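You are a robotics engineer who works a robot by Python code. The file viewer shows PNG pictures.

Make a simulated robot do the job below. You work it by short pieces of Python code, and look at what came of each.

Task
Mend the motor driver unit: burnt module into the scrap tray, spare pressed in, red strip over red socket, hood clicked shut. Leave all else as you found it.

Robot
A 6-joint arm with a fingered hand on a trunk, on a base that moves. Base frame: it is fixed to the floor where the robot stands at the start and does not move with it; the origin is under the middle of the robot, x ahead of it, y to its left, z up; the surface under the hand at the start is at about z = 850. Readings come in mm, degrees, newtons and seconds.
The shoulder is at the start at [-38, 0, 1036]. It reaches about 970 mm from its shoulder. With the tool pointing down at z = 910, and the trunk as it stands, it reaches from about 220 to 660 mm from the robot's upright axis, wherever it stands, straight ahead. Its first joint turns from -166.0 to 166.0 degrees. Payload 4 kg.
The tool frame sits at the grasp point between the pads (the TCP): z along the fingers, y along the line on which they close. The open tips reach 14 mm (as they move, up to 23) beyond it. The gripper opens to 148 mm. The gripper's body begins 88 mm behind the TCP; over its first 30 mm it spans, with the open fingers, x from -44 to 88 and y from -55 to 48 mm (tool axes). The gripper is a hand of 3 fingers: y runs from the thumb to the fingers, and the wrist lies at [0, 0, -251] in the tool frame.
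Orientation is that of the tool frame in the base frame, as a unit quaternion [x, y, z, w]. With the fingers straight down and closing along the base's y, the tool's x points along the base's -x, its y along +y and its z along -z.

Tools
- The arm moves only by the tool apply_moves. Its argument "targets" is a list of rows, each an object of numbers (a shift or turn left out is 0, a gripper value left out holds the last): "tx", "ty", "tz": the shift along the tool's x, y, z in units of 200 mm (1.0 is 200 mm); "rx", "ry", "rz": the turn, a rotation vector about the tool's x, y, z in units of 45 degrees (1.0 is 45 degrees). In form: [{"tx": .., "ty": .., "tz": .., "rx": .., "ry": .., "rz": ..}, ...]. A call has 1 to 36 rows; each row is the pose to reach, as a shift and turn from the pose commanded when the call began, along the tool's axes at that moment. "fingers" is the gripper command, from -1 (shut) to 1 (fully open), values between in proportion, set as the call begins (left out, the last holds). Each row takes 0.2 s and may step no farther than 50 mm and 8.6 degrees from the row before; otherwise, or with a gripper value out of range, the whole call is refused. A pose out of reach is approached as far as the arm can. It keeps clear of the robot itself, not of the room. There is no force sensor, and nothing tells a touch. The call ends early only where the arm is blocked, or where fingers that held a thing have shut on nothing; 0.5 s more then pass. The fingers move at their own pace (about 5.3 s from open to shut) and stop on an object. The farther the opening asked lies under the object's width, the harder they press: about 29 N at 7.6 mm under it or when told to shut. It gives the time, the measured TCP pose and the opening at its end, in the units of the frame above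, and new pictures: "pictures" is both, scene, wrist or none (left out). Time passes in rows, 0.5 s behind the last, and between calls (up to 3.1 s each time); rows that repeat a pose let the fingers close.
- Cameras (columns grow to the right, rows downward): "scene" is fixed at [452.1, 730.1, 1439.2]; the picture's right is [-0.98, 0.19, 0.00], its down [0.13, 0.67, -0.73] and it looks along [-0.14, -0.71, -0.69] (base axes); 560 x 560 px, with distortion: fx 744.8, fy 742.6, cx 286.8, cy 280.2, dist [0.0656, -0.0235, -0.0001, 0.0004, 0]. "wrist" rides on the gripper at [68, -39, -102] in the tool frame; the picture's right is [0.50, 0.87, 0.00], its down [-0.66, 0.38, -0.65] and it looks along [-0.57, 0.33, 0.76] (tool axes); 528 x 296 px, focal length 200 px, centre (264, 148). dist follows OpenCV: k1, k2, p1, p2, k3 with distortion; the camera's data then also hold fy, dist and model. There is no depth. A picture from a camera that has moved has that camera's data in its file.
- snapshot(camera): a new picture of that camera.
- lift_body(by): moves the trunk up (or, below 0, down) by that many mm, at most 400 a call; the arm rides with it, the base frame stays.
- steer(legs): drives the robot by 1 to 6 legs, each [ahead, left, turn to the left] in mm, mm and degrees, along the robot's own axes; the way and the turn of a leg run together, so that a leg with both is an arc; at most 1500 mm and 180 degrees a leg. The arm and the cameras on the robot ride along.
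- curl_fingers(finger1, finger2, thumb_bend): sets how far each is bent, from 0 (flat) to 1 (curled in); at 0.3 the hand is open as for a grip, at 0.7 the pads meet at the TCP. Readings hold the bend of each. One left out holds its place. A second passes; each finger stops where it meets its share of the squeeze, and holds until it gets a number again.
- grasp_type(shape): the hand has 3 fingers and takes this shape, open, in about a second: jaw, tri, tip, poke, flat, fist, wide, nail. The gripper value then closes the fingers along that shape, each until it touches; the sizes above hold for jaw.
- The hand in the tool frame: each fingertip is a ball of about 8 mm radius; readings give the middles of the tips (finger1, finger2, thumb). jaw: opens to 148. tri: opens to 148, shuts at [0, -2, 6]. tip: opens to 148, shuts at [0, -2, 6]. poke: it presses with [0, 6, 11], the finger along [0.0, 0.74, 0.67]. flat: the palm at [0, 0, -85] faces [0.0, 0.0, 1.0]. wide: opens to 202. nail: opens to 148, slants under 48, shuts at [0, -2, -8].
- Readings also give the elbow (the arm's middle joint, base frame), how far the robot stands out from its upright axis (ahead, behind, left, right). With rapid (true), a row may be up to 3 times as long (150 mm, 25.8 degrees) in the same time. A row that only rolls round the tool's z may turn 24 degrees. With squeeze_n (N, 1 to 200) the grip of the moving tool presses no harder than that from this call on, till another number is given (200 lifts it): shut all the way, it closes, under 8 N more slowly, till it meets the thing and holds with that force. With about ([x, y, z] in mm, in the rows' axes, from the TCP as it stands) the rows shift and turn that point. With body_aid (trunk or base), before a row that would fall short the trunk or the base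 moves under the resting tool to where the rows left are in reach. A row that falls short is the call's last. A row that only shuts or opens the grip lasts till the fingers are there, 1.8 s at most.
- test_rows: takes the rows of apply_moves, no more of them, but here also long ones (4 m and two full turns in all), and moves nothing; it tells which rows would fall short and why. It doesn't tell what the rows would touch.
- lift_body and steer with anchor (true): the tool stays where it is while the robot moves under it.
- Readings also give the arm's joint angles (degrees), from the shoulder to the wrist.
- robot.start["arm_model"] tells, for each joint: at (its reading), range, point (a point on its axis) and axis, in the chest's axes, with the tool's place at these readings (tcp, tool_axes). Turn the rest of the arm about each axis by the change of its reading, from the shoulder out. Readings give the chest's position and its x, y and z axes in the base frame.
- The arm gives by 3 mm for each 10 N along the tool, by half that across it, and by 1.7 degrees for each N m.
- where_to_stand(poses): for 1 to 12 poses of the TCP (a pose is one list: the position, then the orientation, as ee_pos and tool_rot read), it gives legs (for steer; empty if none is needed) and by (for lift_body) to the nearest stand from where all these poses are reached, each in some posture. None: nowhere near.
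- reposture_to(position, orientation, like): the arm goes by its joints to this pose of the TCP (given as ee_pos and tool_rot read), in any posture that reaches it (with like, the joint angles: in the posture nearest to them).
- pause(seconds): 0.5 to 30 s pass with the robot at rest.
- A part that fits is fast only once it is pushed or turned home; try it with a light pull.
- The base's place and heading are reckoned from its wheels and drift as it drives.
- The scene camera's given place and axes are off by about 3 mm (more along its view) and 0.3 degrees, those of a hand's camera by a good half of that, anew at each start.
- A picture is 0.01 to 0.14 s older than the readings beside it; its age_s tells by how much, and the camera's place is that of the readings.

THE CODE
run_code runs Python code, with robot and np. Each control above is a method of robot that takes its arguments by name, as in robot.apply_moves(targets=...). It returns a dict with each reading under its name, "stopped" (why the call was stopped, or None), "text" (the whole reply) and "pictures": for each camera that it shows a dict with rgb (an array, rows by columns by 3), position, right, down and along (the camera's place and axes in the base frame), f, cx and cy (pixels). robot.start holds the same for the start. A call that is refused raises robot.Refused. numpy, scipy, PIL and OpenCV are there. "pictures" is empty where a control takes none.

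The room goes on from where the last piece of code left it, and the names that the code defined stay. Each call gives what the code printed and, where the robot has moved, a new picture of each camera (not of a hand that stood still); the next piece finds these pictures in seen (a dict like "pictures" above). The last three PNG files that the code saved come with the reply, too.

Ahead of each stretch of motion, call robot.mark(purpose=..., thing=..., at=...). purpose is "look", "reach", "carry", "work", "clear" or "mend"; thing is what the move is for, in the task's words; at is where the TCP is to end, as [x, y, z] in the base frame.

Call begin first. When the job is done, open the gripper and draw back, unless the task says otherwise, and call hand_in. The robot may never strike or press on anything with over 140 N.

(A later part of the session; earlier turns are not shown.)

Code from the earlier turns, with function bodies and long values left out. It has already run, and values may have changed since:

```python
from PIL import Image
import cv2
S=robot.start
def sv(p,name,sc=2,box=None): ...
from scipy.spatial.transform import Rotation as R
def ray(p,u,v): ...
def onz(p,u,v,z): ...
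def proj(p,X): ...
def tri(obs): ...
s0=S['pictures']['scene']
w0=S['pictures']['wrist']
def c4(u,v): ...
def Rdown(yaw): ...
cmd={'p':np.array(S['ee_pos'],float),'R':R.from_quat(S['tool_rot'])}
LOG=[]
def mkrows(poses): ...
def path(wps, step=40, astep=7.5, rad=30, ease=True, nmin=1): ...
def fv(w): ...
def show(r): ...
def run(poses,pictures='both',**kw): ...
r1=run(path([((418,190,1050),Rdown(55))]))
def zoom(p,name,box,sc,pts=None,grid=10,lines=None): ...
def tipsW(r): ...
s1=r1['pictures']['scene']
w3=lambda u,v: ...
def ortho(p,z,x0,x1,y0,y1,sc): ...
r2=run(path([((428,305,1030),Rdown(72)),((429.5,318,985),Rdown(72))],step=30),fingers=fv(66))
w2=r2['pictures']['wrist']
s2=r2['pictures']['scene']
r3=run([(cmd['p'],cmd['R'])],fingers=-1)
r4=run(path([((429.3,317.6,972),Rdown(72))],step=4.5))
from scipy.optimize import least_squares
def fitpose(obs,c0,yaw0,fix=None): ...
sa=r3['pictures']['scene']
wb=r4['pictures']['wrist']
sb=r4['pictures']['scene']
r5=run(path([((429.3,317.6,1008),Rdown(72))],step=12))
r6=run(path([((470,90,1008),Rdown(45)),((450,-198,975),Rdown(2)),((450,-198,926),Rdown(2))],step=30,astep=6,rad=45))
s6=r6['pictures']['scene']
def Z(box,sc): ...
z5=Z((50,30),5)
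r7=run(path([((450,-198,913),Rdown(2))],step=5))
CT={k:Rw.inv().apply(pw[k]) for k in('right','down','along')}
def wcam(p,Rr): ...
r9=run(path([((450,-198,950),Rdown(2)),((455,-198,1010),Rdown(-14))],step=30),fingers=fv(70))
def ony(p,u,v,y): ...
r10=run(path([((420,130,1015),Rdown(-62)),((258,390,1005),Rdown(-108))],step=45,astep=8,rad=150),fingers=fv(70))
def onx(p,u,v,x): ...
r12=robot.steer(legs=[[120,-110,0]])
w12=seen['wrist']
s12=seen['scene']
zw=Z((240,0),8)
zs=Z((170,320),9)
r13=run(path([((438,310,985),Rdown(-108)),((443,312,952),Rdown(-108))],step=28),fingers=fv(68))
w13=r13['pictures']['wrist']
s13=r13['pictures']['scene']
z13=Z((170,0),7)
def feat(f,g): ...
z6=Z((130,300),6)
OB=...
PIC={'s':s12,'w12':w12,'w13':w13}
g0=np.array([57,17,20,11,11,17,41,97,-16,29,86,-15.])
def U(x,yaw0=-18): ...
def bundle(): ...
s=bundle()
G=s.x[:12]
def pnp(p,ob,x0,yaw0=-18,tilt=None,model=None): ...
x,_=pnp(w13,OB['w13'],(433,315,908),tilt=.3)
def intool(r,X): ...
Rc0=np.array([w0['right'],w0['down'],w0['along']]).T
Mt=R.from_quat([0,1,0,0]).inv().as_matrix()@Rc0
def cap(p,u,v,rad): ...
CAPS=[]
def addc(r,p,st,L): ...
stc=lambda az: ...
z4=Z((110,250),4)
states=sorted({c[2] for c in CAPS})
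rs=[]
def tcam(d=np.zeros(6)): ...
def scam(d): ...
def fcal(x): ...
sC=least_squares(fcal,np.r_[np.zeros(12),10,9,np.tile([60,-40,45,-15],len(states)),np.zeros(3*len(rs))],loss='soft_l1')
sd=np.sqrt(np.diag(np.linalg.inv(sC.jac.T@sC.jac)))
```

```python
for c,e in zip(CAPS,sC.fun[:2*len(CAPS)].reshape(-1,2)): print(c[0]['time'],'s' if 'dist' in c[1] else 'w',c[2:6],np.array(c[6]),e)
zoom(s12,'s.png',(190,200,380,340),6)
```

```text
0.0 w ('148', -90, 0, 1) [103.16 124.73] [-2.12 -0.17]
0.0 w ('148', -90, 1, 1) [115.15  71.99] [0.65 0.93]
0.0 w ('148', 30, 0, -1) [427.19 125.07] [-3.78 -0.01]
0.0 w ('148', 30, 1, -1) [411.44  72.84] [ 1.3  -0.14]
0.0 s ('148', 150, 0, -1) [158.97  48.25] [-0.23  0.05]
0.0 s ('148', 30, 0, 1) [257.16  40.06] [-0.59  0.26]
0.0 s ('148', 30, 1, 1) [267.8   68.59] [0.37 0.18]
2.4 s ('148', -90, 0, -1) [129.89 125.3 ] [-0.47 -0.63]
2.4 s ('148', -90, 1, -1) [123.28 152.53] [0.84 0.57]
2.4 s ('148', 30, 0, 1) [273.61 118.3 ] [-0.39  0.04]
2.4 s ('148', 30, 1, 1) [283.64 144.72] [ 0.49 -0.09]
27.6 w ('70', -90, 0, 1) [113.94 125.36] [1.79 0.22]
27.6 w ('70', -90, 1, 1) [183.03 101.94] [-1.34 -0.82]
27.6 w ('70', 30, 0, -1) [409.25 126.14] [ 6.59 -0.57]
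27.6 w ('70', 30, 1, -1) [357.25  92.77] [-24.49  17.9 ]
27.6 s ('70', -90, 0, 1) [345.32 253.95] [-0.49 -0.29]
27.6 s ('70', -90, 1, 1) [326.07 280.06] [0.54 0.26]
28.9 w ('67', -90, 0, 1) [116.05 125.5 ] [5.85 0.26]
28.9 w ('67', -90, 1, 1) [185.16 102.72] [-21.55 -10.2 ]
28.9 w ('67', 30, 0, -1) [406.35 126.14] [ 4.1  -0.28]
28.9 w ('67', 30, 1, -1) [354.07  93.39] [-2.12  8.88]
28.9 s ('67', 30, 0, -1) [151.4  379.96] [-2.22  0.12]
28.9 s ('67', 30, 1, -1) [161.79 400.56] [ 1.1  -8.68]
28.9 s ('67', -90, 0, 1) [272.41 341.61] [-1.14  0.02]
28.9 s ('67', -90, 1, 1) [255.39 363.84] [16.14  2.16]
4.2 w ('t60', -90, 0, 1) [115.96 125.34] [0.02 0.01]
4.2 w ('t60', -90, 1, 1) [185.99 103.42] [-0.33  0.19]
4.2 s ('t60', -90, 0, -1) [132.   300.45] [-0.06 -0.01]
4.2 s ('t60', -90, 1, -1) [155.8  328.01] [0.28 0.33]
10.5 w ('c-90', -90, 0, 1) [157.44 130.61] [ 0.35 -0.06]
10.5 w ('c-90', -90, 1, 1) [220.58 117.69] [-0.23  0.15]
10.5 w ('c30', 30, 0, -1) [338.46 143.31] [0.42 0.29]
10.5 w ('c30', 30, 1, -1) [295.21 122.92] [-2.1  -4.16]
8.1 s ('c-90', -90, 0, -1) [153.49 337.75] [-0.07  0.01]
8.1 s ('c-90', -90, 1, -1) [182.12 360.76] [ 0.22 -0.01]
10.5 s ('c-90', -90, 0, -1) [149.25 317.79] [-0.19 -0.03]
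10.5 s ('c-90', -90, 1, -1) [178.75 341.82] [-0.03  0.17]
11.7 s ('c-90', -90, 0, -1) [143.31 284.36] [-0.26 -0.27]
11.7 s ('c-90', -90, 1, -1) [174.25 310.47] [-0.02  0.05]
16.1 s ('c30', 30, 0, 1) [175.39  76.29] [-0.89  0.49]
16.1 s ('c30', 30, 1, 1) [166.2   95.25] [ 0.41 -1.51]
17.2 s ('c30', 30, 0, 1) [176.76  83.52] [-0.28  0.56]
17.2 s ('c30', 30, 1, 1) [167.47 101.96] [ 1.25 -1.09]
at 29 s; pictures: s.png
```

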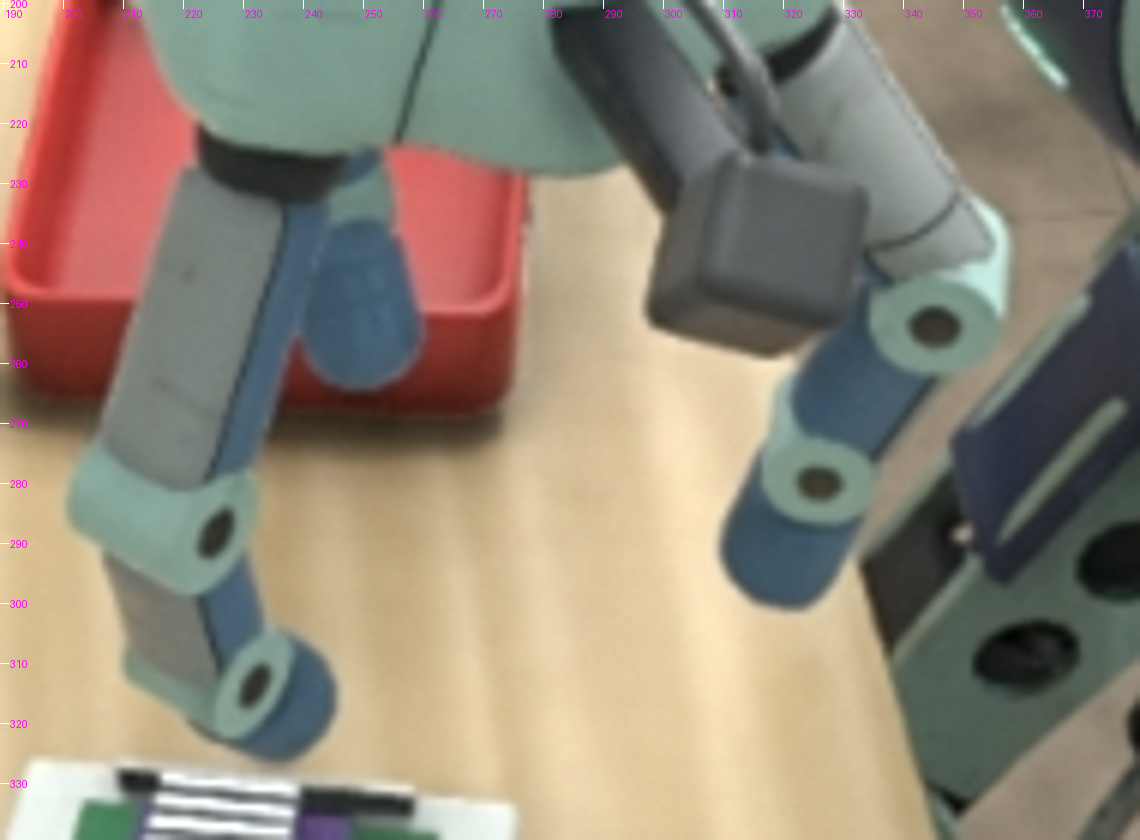

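```python
addc(r12,s12,'70',[(30,0,-1,225.6,288.4),(30,1,-1,232,313.7)]);addc(S,s0,'148',[(150,1,-1,153,79)])
CAPS=[(r,p,(st if st in('148','t60','c-90') else st+'_%d'%az),az,j,side,uv) for r,p,st,az,j,side,uv in CAPS if st!='c30']
states=sorted({c[2] for c in CAPS});rs=[]
for c in CAPS:
    if 'dist' in c[1] and not any(c[0] is q for q in rs): rs.append(c[0])
n1=14+4*len(states)+3*len(rs)
def wpose(r,p=None):
    p=p or r['pictures']['wrist'];Rr=R.from_matrix(np.array([p['right'],p['down'],p['along']]).T@Mt.T)
    Rm=R.from_quat([Rr.as_quat(),r['tool_rot']]).mean()
    return .5*(p['position']-Rm.apply([68,-39.3,-101.5])+np.array(r['ee_pos'])),Rm
# hood corners before the step (unit frame features 'd')
def feat2(f,g,hz):
    return np.array([f[2]*g[6],f[3]*g[7],hz]) if f[0]=='d' else feat(f,g)
WV=[(wpose(r1),0,[(('d',0,1,-1),w3(733,270)),(('d',0,-1,-1),w3(928,314)),(('d',0,1,1),w3(681,570)),(('b',0,1,-1),(245,76.7)),(('b',0,-1,-1),(305.2,90.5))]),
 (wpose(r2),0,[(('d',0,-1,-1),w3(1161,7)),(('d',0,1,1),w3(532,455)),(('d',0,-1,1),w3(742,533))]),
 (wpose(r3),0,[(('d',0,-1,-1),w3(1266,30)),(('d',0,-1,1),w3(735,614))]),
 (wpose(r10),0,[(('b',0,-1,-1),(309,175.3)),(('b',0,-1,1),w3(1272,216)),(('b',0,1,1),w3(1391,322))]),
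 (wpose(r6),0,[(('b',0,1,-1),w3(1521,824)),(('b',0,1,-1),w3(1521,824))][:0]),
 (wpose(r12,w12),1,OB['w12']),(wpose(r13),1,OB['w13'])]
WV=[w for w in WV if w[2]]
SO=OB['s']+[(('d',0,1,1),c4(110,775)),(('d',0,-1,1),c4(531,822)),(('d',0,-1,-1),c4(665,106)),(('d',0,1,-1),c4(326,77))]
def fall(x):
    dw,ds,t=x[:6],x[6:12],x[12:14];st=x[14:14+4*len(states)].reshape(-1,2,2);dr=x[14+4*len(states):n1].reshape(-1,3)
    g=x[n1:n1+12];hz=x[n1+12];c=x[n1+13:n1+17];od=np.r_[x[n1+17:n1+19],0];dv=x[n1+19:].reshape(-1,6)
    tc,sc_=tcam(dw),scam(ds);res=[]
    for r,p,s_,az,j,side,uv in CAPS:
        rr,z=st[states.index(s_),j];X=R.from_euler('z',az,degrees=True).apply([rr,side*t[j],z])
        if 'dist' in p:
            i=[r is q for q in rs].index(True)
            res.append((proj(sc_,np.array(r['ee_pos'])+dr[i]+od*(r['time']>26)+R.from_quat(r['tool_rot']).apply(X))[0]-uv)/.4)
        else: res.append((proj(tc,X)[0]-uv)/.7)
    W=lambda ob:c[:3]+R.from_euler('z',c[3],degrees=True).apply([feat2(o[0],g,hz) for o in ob])
    res.append(((proj(sc_,W(SO))-np.array([o[1] for o in SO]))/.45).ravel())
    for ((p,Rr),k,ob),d in zip(WV,dv):
        X=(R.from_rotvec(np.radians(d[3:]))*Rr).inv().apply(W(ob)-p-d[:3]-k*od)
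        res.append(((proj(tc,X)-np.array([o[1] for o in ob]))/.5).ravel());res.append(d/np.r_[.7,.7,.7,.1,.1,.15])
    res+= [dw/np.r_[1.7,1.7,1.7,.17,.17,.17],ds/np.r_[3,4,4,.3,.3,.3],dr.ravel()/.8,od/5]
    return np.concatenate(res)
sC=least_squares(fall,np.r_[np.zeros(12),10,9,np.tile([60,-40,45,-15],len(states)),np.zeros(3*len(rs)),G,26,435,317,904,-18,0,0,np.zeros(6*len(WV))],loss='soft_l1')
sd=np.sqrt(np.diag(np.linalg.inv(sC.jac.T@sC.jac)));x=sC.x
print(x[:14],sd[:14]);print(x[n1:n1+19],sd[n1:n1+19]);print(x[n1+19:].reshape(-1,6));print(np.sqrt(np.mean(sC.fun**2)),np.abs(sC.fun).max())
print(states,x[14:14+4*len(states)].reshape(-1,4))
TC=tcam(x[:6]);SC=scam(x[6:12]);G=x[n1:n1+12];OD=np.r_[x[n1+17:n1+19],0];SC['position']=SC['position']-OD
UC=x[n1+13:n1+16]-OD;UY=x[n1+16];print('unit centre in present readings',UC,UY)
def wc(r,p=None):
    pos,Rr=wpose(r,p);c={k:Rr.apply(TC[k]) for k in('right','down','along')};c['position']=pos+Rr.apply(TC['position']);c.update(f=200.2,cx=263.5,cy=147.5,rgb=(p or r['pictures']['wrist'])['rgb'],tp=pos,tR=Rr);return c
def scp(p): return dict(SC,rgb=p['rgb'])
c13=wc(r13);xx,e=pnp(c13,OB['w13'],UC,tilt=.2);print(xx,e,c13['tR'].inv().apply(xx[:3]-c13['tp']))
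```

```text
[-0.53 -0.09  0.43  0.1   0.12 -0.07  1.71  1.94  2.74  0.34  0.11 -0.17  8.92  8.27] [0.38 0.33 1.7  0.13 0.12 0.09 1.52 1.51 2.54 0.15 0.11 0.1  0.3  0.31]
[ 57.87  17.09  19.85  11.17  10.25  17.62  41.36  97.2  -14.26  29.77  87.82 -13.26  24.46 435.07 317.46 905.4  -18.21   0.33   0.57] [0.22 0.13 0.13 0.11 0.11 0.28 0.2  0.35 0.44 0.22 0.36 0.38 0.41 0.39 0.41 2.   0.11 0.74 0.71]
[[ 0.14 -0.7  -0.01 -0.02 -0.01 -0.05]
 [ 0.21  0.04  0.39  0.   -0.   -0.1 ]
 [ 0.14  0.   -0.65 -0.01 -0.    0.  ]
 [-0.31  0.21 -0.3   0.01  0.03  0.14]
 [ 0.55  0.53  0.62  0.03 -0.02  0.01]
 [-0.76 -0.4   0.93 -0.03  0.01  0.02]]
0.5660700449664506 1.9145822392695462
['148', '67_-90', '67_30', '70_-90', '70_30', 'c-90', 't60'] [[ 66.34 -46.64  78.2  -14.94]
 [ 63.22 -44.96  48.59 -14.42]
 [ 61.63 -43.94  54.89 -10.64]
 [ 63.72 -45.27  49.63 -14.42]
 [ 62.35 -44.35  56.31 -11.16]
 [ 51.65 -39.85  30.54 -13.25]
 [ 63.3  -44.93  48.19 -14.63]]
unit centre in present readings [434.74 316.9  905.4 ] -18.20843331126735
[435.52 317.29 904.35   0.03   0.08  -0.22] 0.32 [ 2.22 -9.77 46.73]
at 29 s; pictures: none, as the robot has not moved
```

```python
YU=-108.2
r14=run(path([((445.6,313.5,917),Rdown(YU))],step=15),fingers=fv(58))
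zoom(r14['pictures']['wrist'],'w.png',(170,20,370,200),7);zoom(r14['pictures']['scene'],'s.png',(130,330,300,500),6)
```

```text
t 30.1 stopped None pos [447.5, 314.0, 916.4] cmd [445.6 313.5 917. ] roterr [-0.16  0.03  0.06] w 57.2 bend [0.55, 0.55, 0.55] tips [[30.8, 17.5, 5.2], [-31.6, 17.8, 5.6], [-0.5, -36.0, 5.7]] j [-51.2, 35.6, 0.0, 92.0, -8.7, 47.7, 74.9] base [120.8, -109.3, 0.2]
at 30 s; pictures: scene, wrist, w.png, s.png
```

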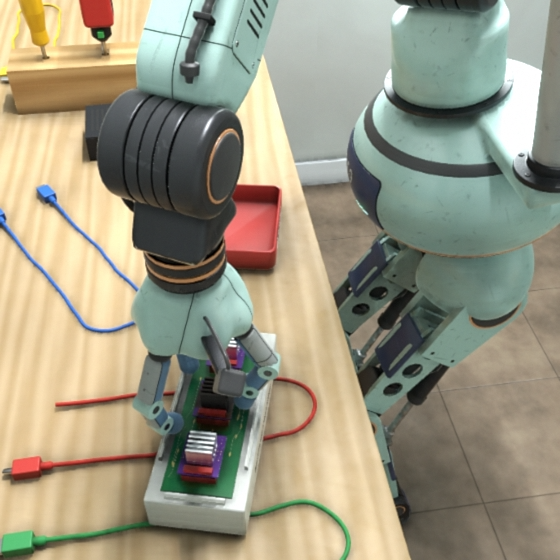

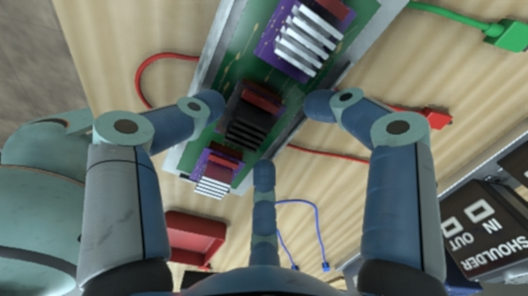

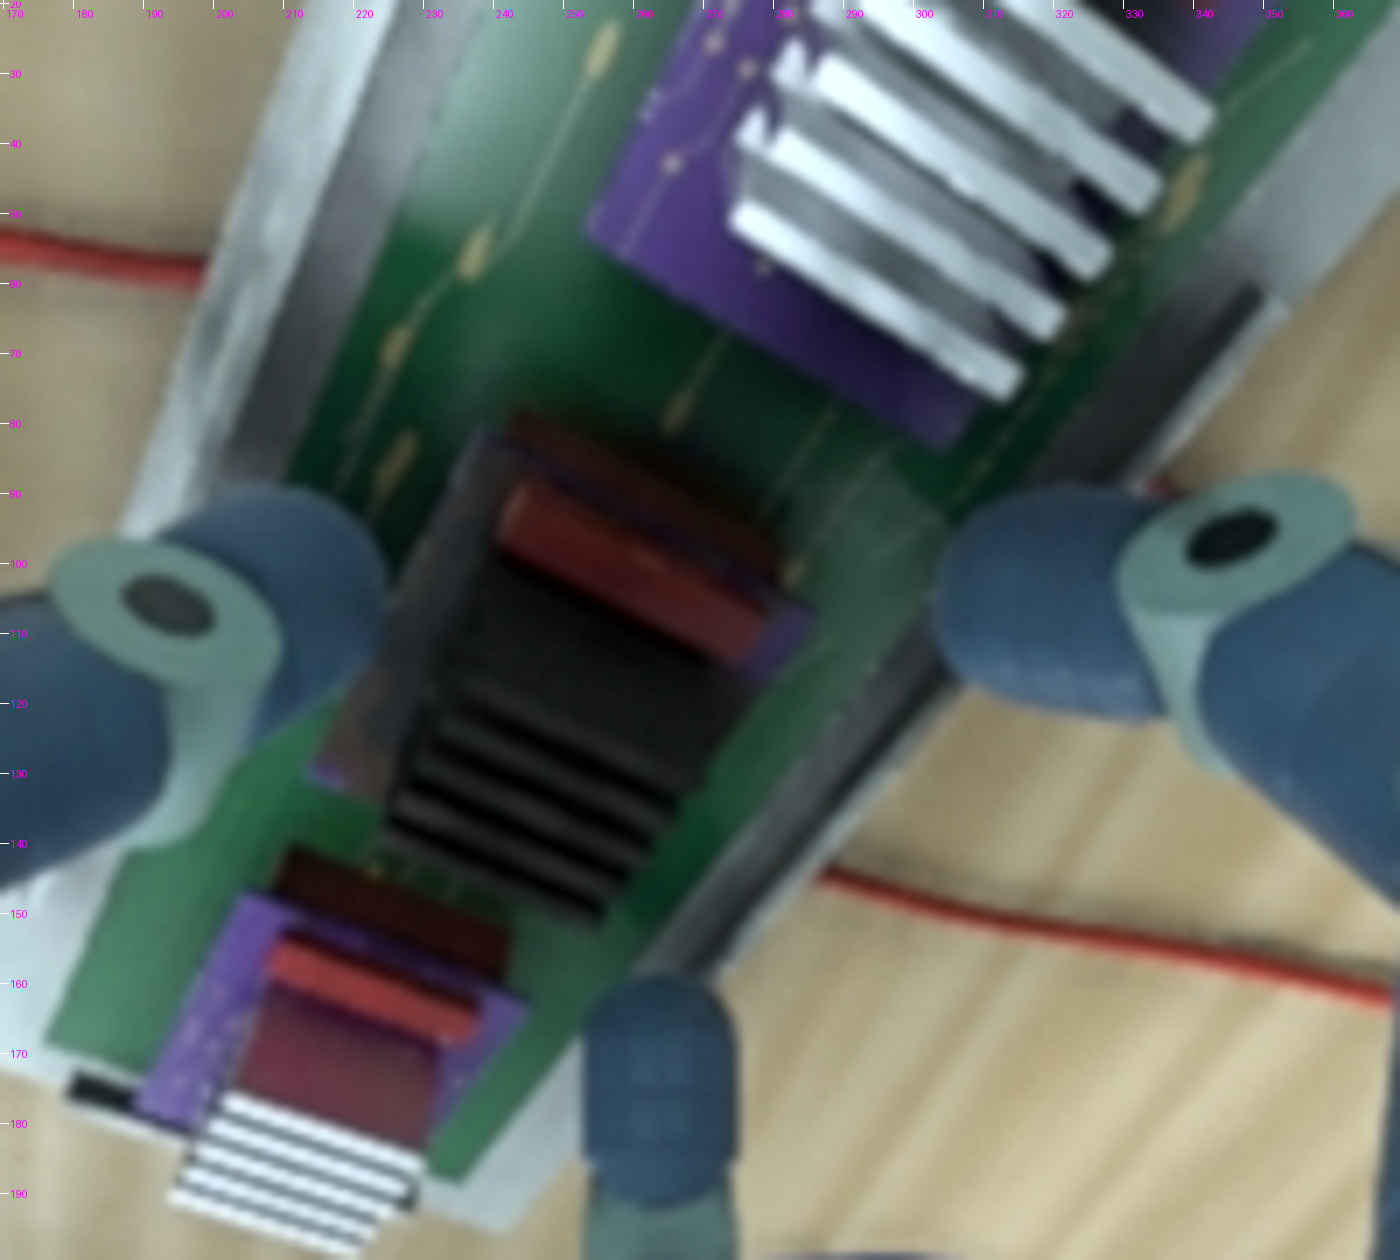

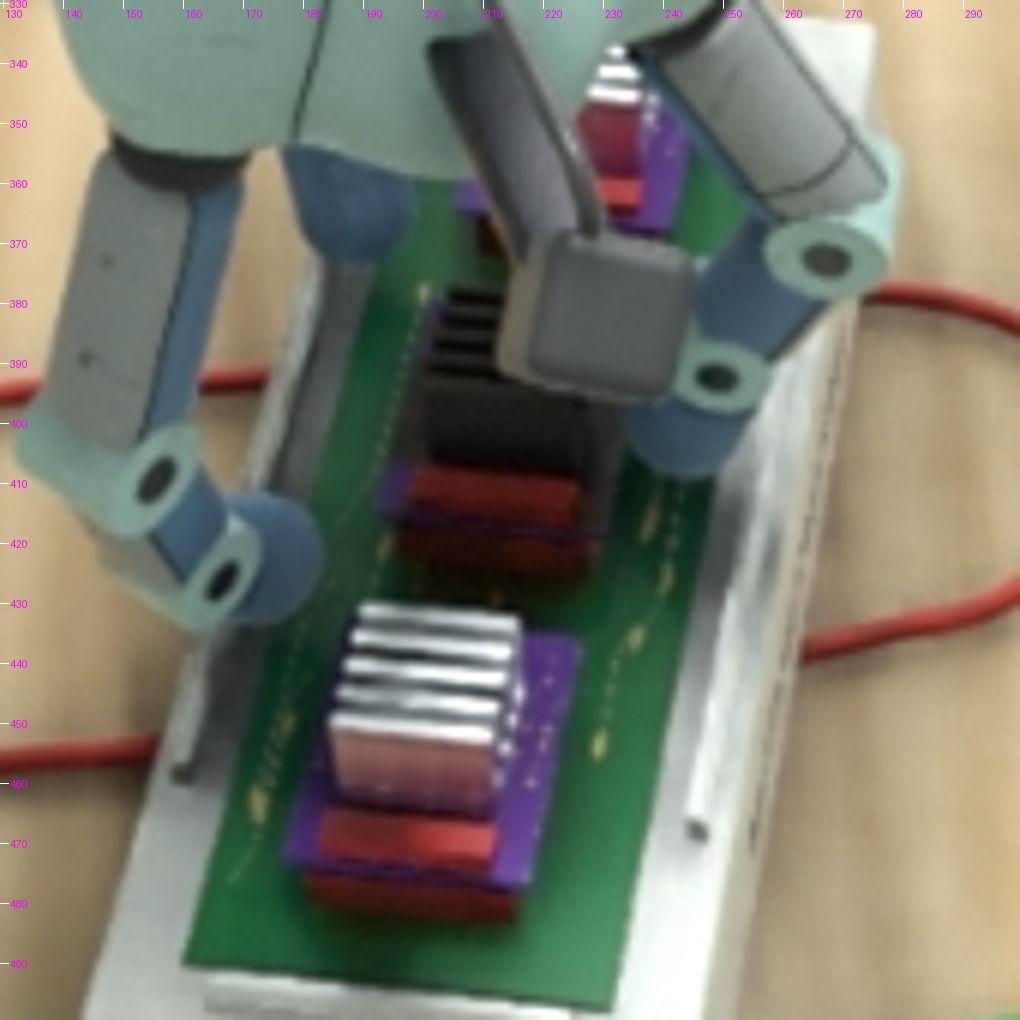

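```python
z14=Z((170,20),7)
OB14=[(('p',1,-1,-1),z14(580,229)),(('p',1,1,-1),z14(946,456)),(('p',0,-1,-1),z14(304,777)),(('p',0,1,1),z14(816,616)),(('p',0,-1,1),z14(477,432)),(('p',-1,-1,1),z14(241,896)),(('p',-1,1,1),z14(529,1011)),(('p',-1,-1,-1),z14(130,1112)),
(('h',1,-1,-1),z14(726,226)),(('h',1,1,-1),z14(1006,405)),(('h',1,1,1),z14(1219,116)),(('h',-1,-1,1),z14(226,1090)),(('h',-1,1,1),z14(427,1162)),(('h',-1,-1,-1),z14(166,1200)),(('g',0,-1,-1),z14(42,1043)),(('g',0,1,-1),z14(459,1188))]
def mt(r,ob,x0=None,yaw0=-18,tilt=.2,p=None):
    c=wc(r,p);xx,e=pnp(c,ob,UC if x0 is None else x0,yaw0=yaw0,tilt=tilt);cc,Rr=U(xx,yaw0)
    Rt=c['tR'].inv()*Rr
    print('world',xx,'rms',e,'in tool',c['tR'].inv().apply(cc-c['tp']),'rel rot(unit axes)',np.degrees(((Rdown(-90).inv()).inv()*Rt).as_rotvec()),'tcp',c['tp'])
    return xx
mt(r14,OB14)
```

```text
world [434.83 317.27 905.66  -0.16   0.01  -0.31] rms 0.33 in tool [ -0.53 -11.8   11.06] rel rot(unit axes) [-0.06  0.07 -0.23] tcp [446.2  314.13 916.73]
at 30 s; pictures: none, as the robot has not moved
```

```python
r15=run([(cmd['p'],cmd['R'])],fingers=-1)
def gam(p,g=.6): return dict(p,rgb=(255*(p['rgb']/255.)**g).astype(np.uint8))
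zoom(gam(r15['pictures']['wrist']),'w.png',(170,20,370,200),7);zoom(r15['pictures']['scene'],'s.png',(130,330,300,500),6)
```

```text
t 33.1 stopped None pos [446.1, 313.3, 918.7] cmd [445.6 313.5 917. ] roterr [-0.3  -0.36  0.06] w 22.6 bend [0.7, 0.7, 0.57] tips [[4.3, 6.8, 5.8], [-5.3, 6.4, 7.2], [-0.1, -29.6, 4.8]] j [-51.2, 35.4, 0.0, 92.0, -9.1, 47.8, 75.2] base [120.8, -109.3, 0.2]
at 33 s; pictures: scene, wrist, w.png, s.png
```

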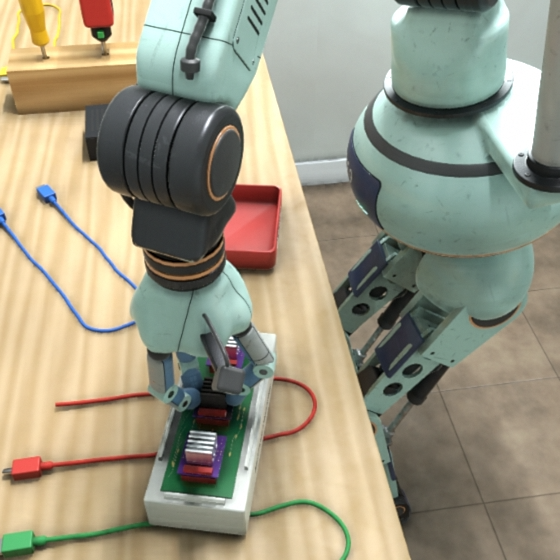

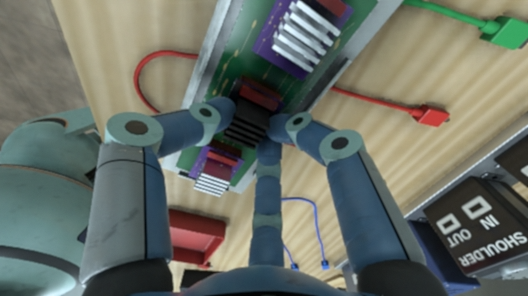

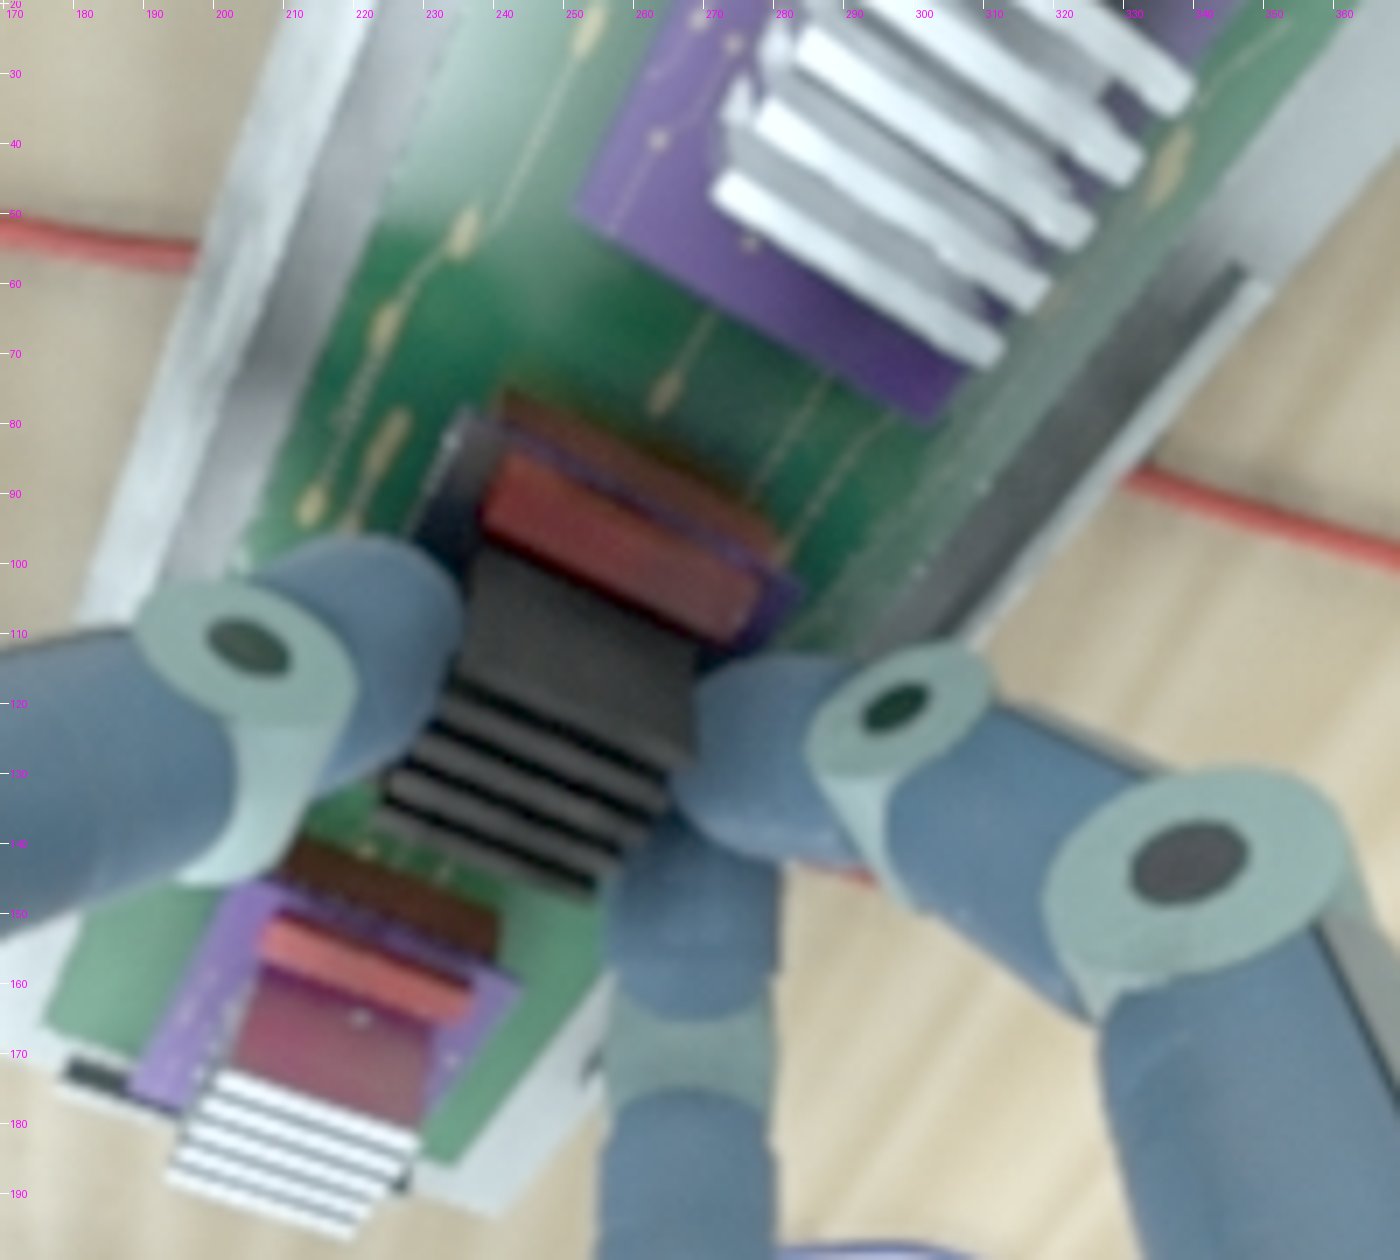

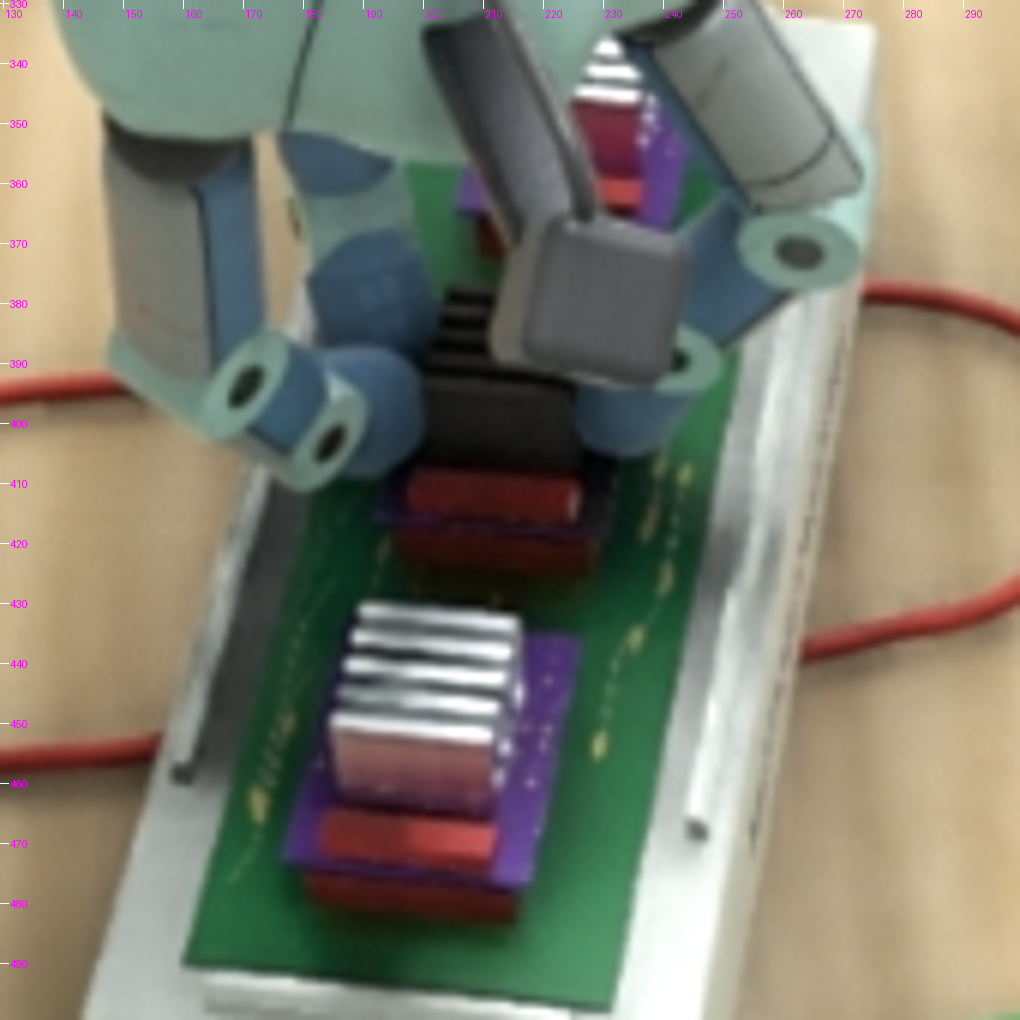

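```python
robot.mark(purpose="work",thing="burnt module",at=[446,313,945])
r16=run(path([((445.8,313.5,943),Rdown(YU))],step=4))
zoom(gam(r16['pictures']['wrist']),'w.png',(170,20,370,200),7);zoom(r16['pictures']['scene'],'s.png',(130,330,300,500),6)
```

```text
t 35.0 stopped None pos [446.1, 314.7, 943.4] cmd [445.8 313.5 943. ] roterr [-0.09 -0.07  0.06] w 22.1 bend [0.7, 0.7, 0.57] tips [[4.3, 6.8, 5.8], [-5.3, 6.4, 7.2], [0.2, -29.5, 4.1]] j [-51.4, 33.2, 0.0, 91.3, -8.4, 50.8, 74.5] base [120.8, -109.3, 0.2]
at 35 s; pictures: scene, wrist, w.png, s.png
```

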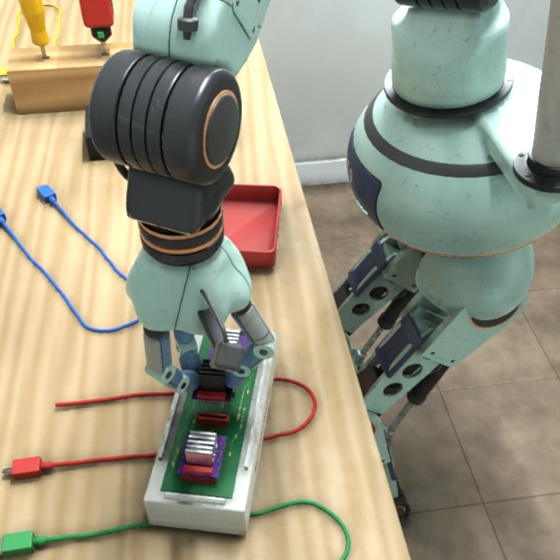

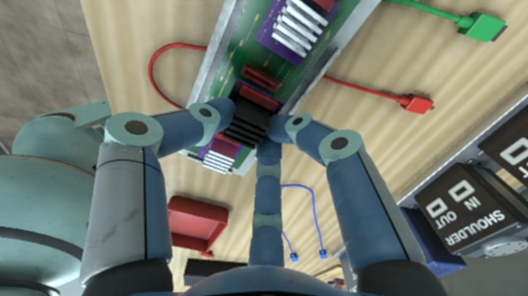

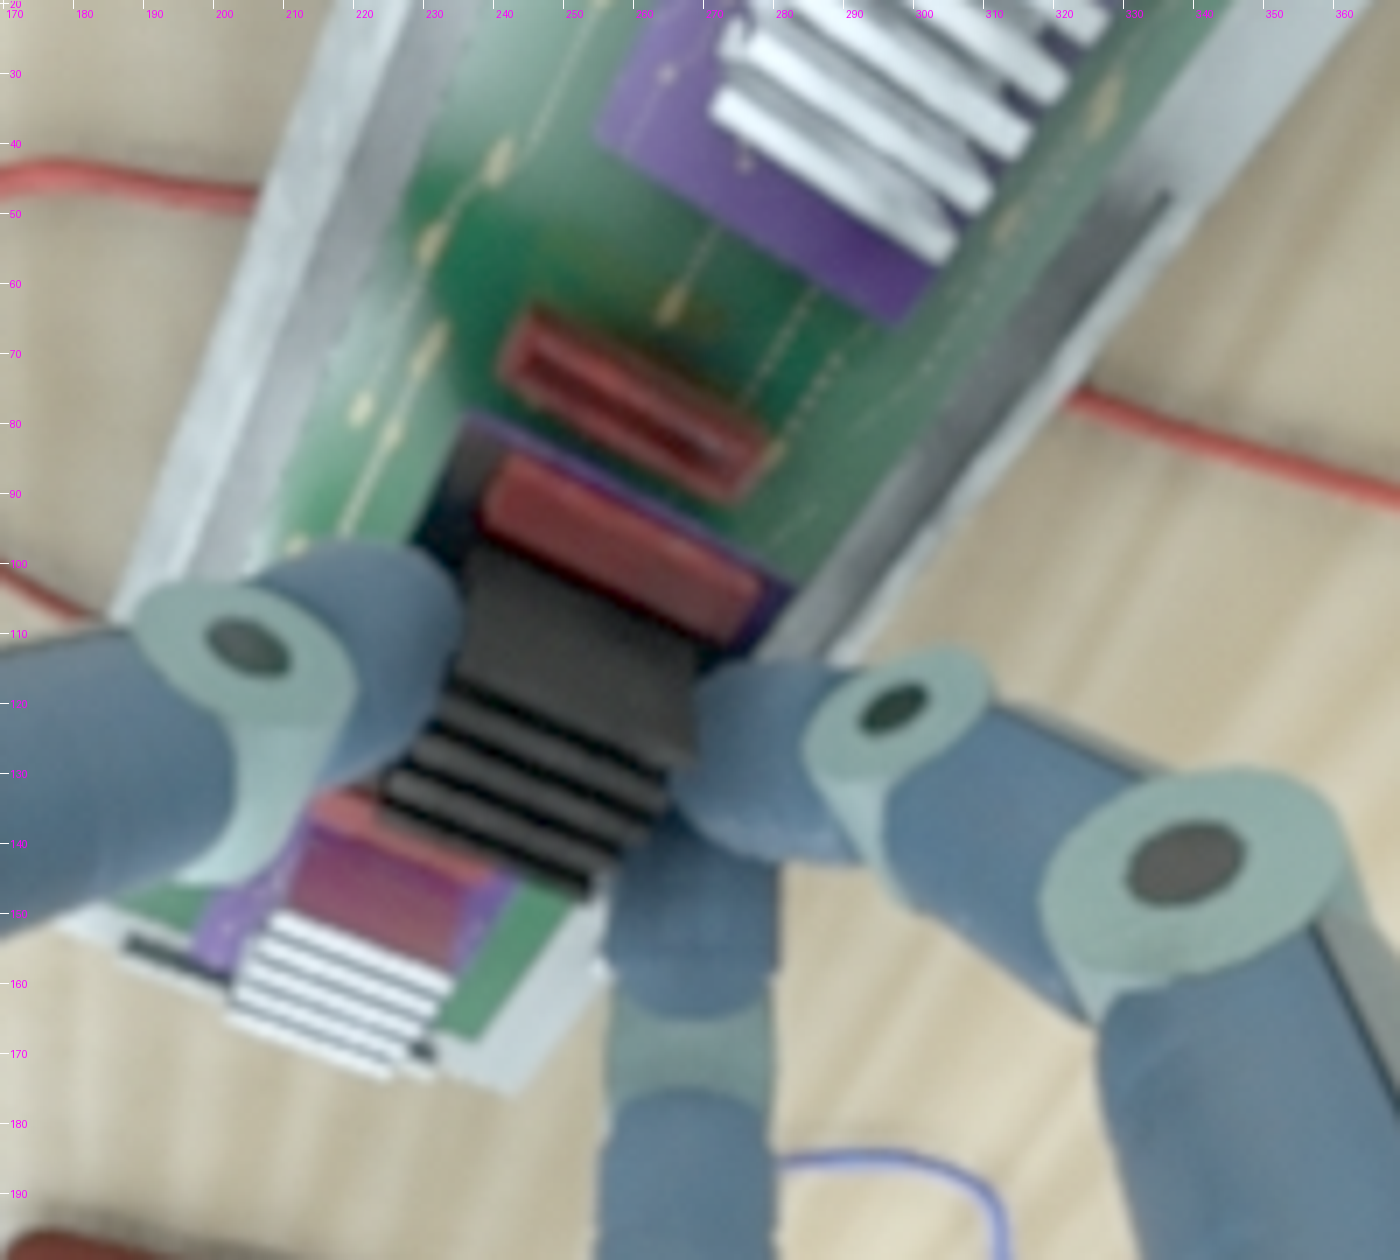

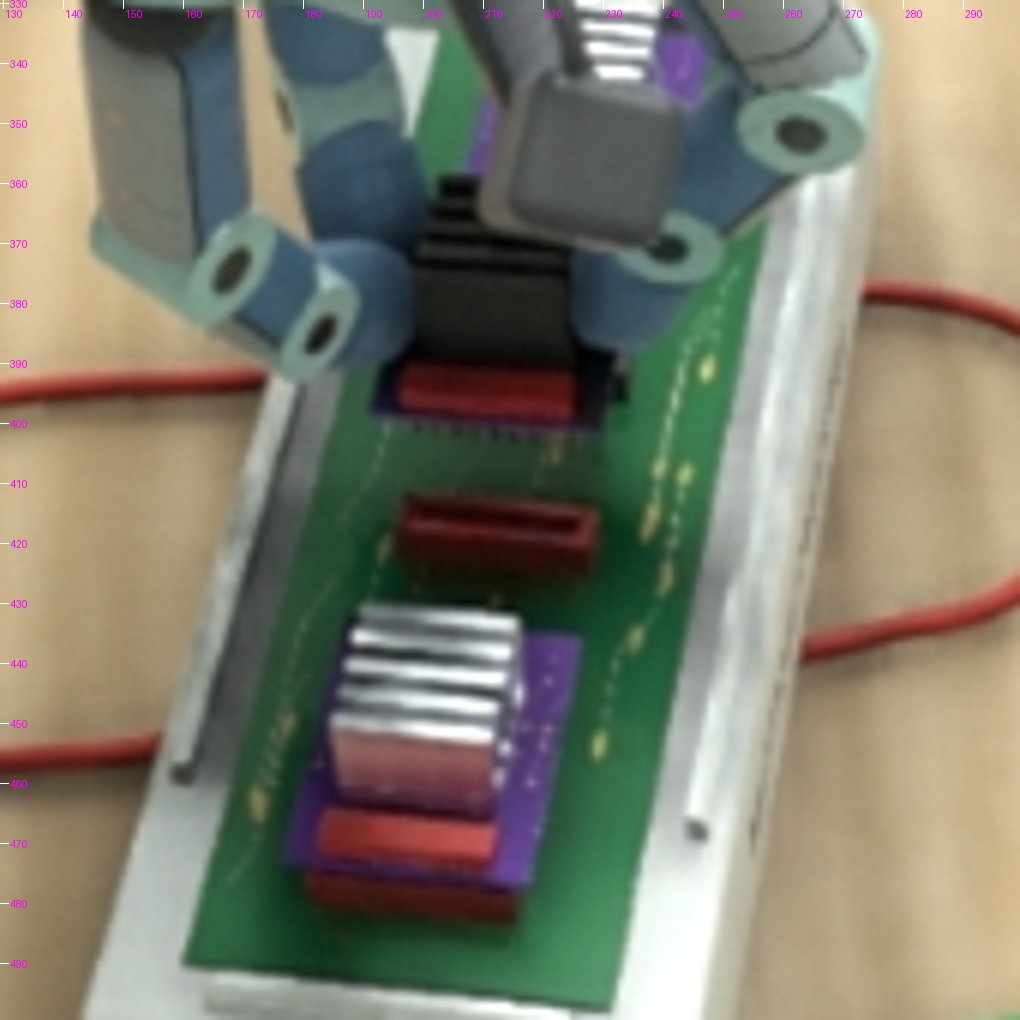

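```python
views=[scp(s0),wc(S),wc(r9),wc(r6),wc(r13)]
o=Image.new('RGB',(1600,1280))
for i,p in enumerate([views[0],views[1],views[2],views[4]]): o.paste(ortho(p,880,290,450,-70,130,4),(800*(i%2),640*(i//2)))
o.save('o.png')
print('pins',[ony(scp(s0),*Z((130,330),6)(*q),317+16*.95-.312*u) for q,u in[((418,434),11),((561,444),-11)]])
print('pcb',[ony(scp(s0),*Z((130,330),6)(*q),317+19.9*.95-.312*u) for q,u in[((370,406),17),((604,424),-17)]])
```

```text
pins [array([449.48, 328.77, 919.31]), array([429.55, 335.63, 920.74])]
pcb [array([455.71, 330.6 , 929.79]), array([423.6 , 341.21, 931.1 ])]
at 35 s; pictures: o.png
```

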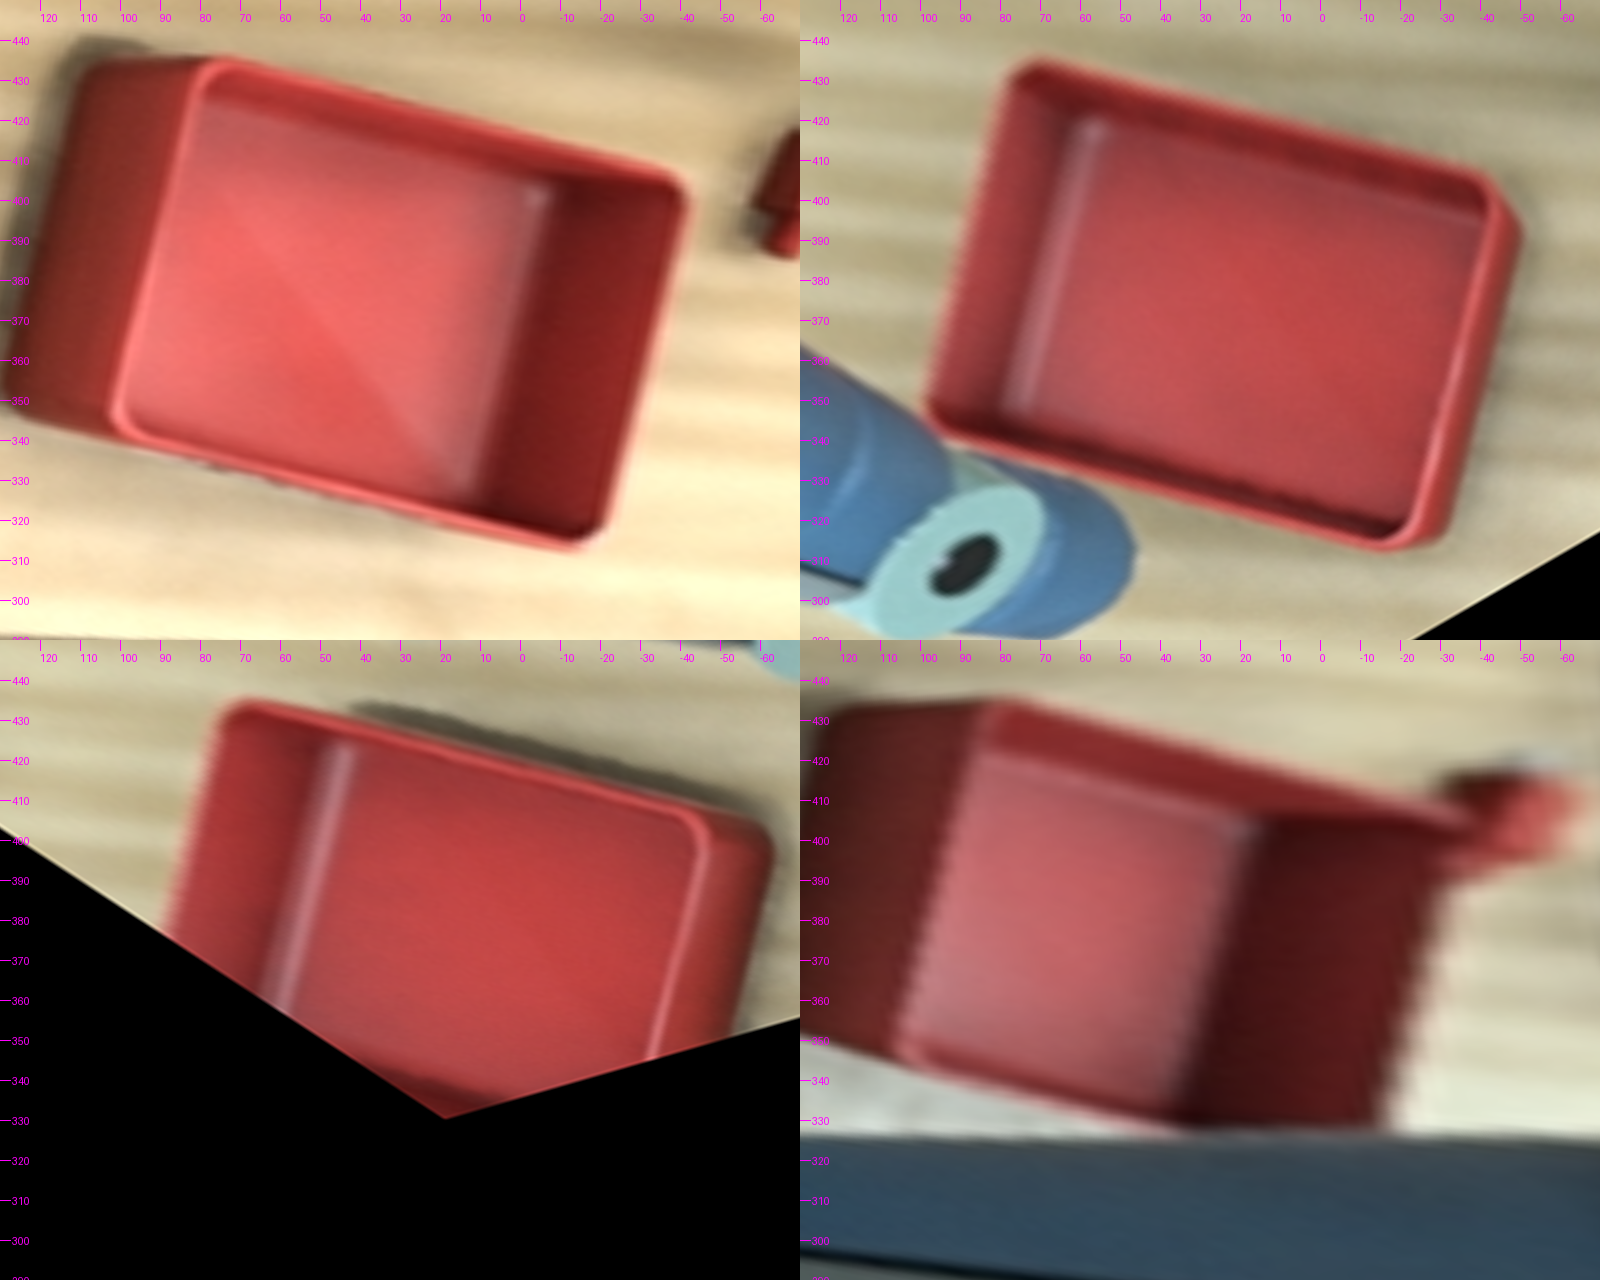

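```python
robot.mark(purpose="carry",thing="burnt module",at=[380,26,876])
ps=path([((445.8,313.5,975),Rdown(YU)),((380,26,950),Rdown(-104.5)),((380,26,886),Rdown(-104.5))],step=36,rad=40)
ps+=[(np.array([380,26,z]),Rdown(-104.5)) for z in(880,876.5)]
print(np.array([p for p,_ in ps]))
r17=run(ps)
sv(r17['pictures']['wrist'],'w.png',3);zoom(r17['pictures']['scene'],'s.png',(160,140,320,300),6);zoom(r17['pictures']['scene'],'s1.png',(170,320,260,490),9)
```

```text
[[445.71 313.09 961.98]
 [439.6  286.4  972.19]
 [431.9  252.78 969.72]
 [424.22 219.19 966.8 ]
 [416.53 185.6  963.88]
 [408.84 152.01 960.96]
 [401.15 118.42 958.04]
 [393.47  84.83 955.12]
 [385.82  51.41 951.01]
 [380.33  27.43 929.1 ]
 [380.    26.   901.56]
 [380.    26.   886.  ]
 [380.    26.   880.  ]
 [380.    26.   876.5 ]]
t 38.3 stopped None pos [379.9, 25.8, 876.2] cmd [380.   26.  876.5] roterr [ 0.02  0.16 -0.2 ] w 22.1 bend [0.7, 0.7, 0.57] tips [[4.3, 6.8, 5.8], [-5.3, 6.4, 7.2], [0.2, -29.5, 4.1]] j [-25.7, 15.3, 0.0, 140.0, -11.7, 17.8, 51.2] base [120.8, -109.3, 0.2]
at 38 s; pictures: scene, wrist, w.png, s.png, s1.png
```

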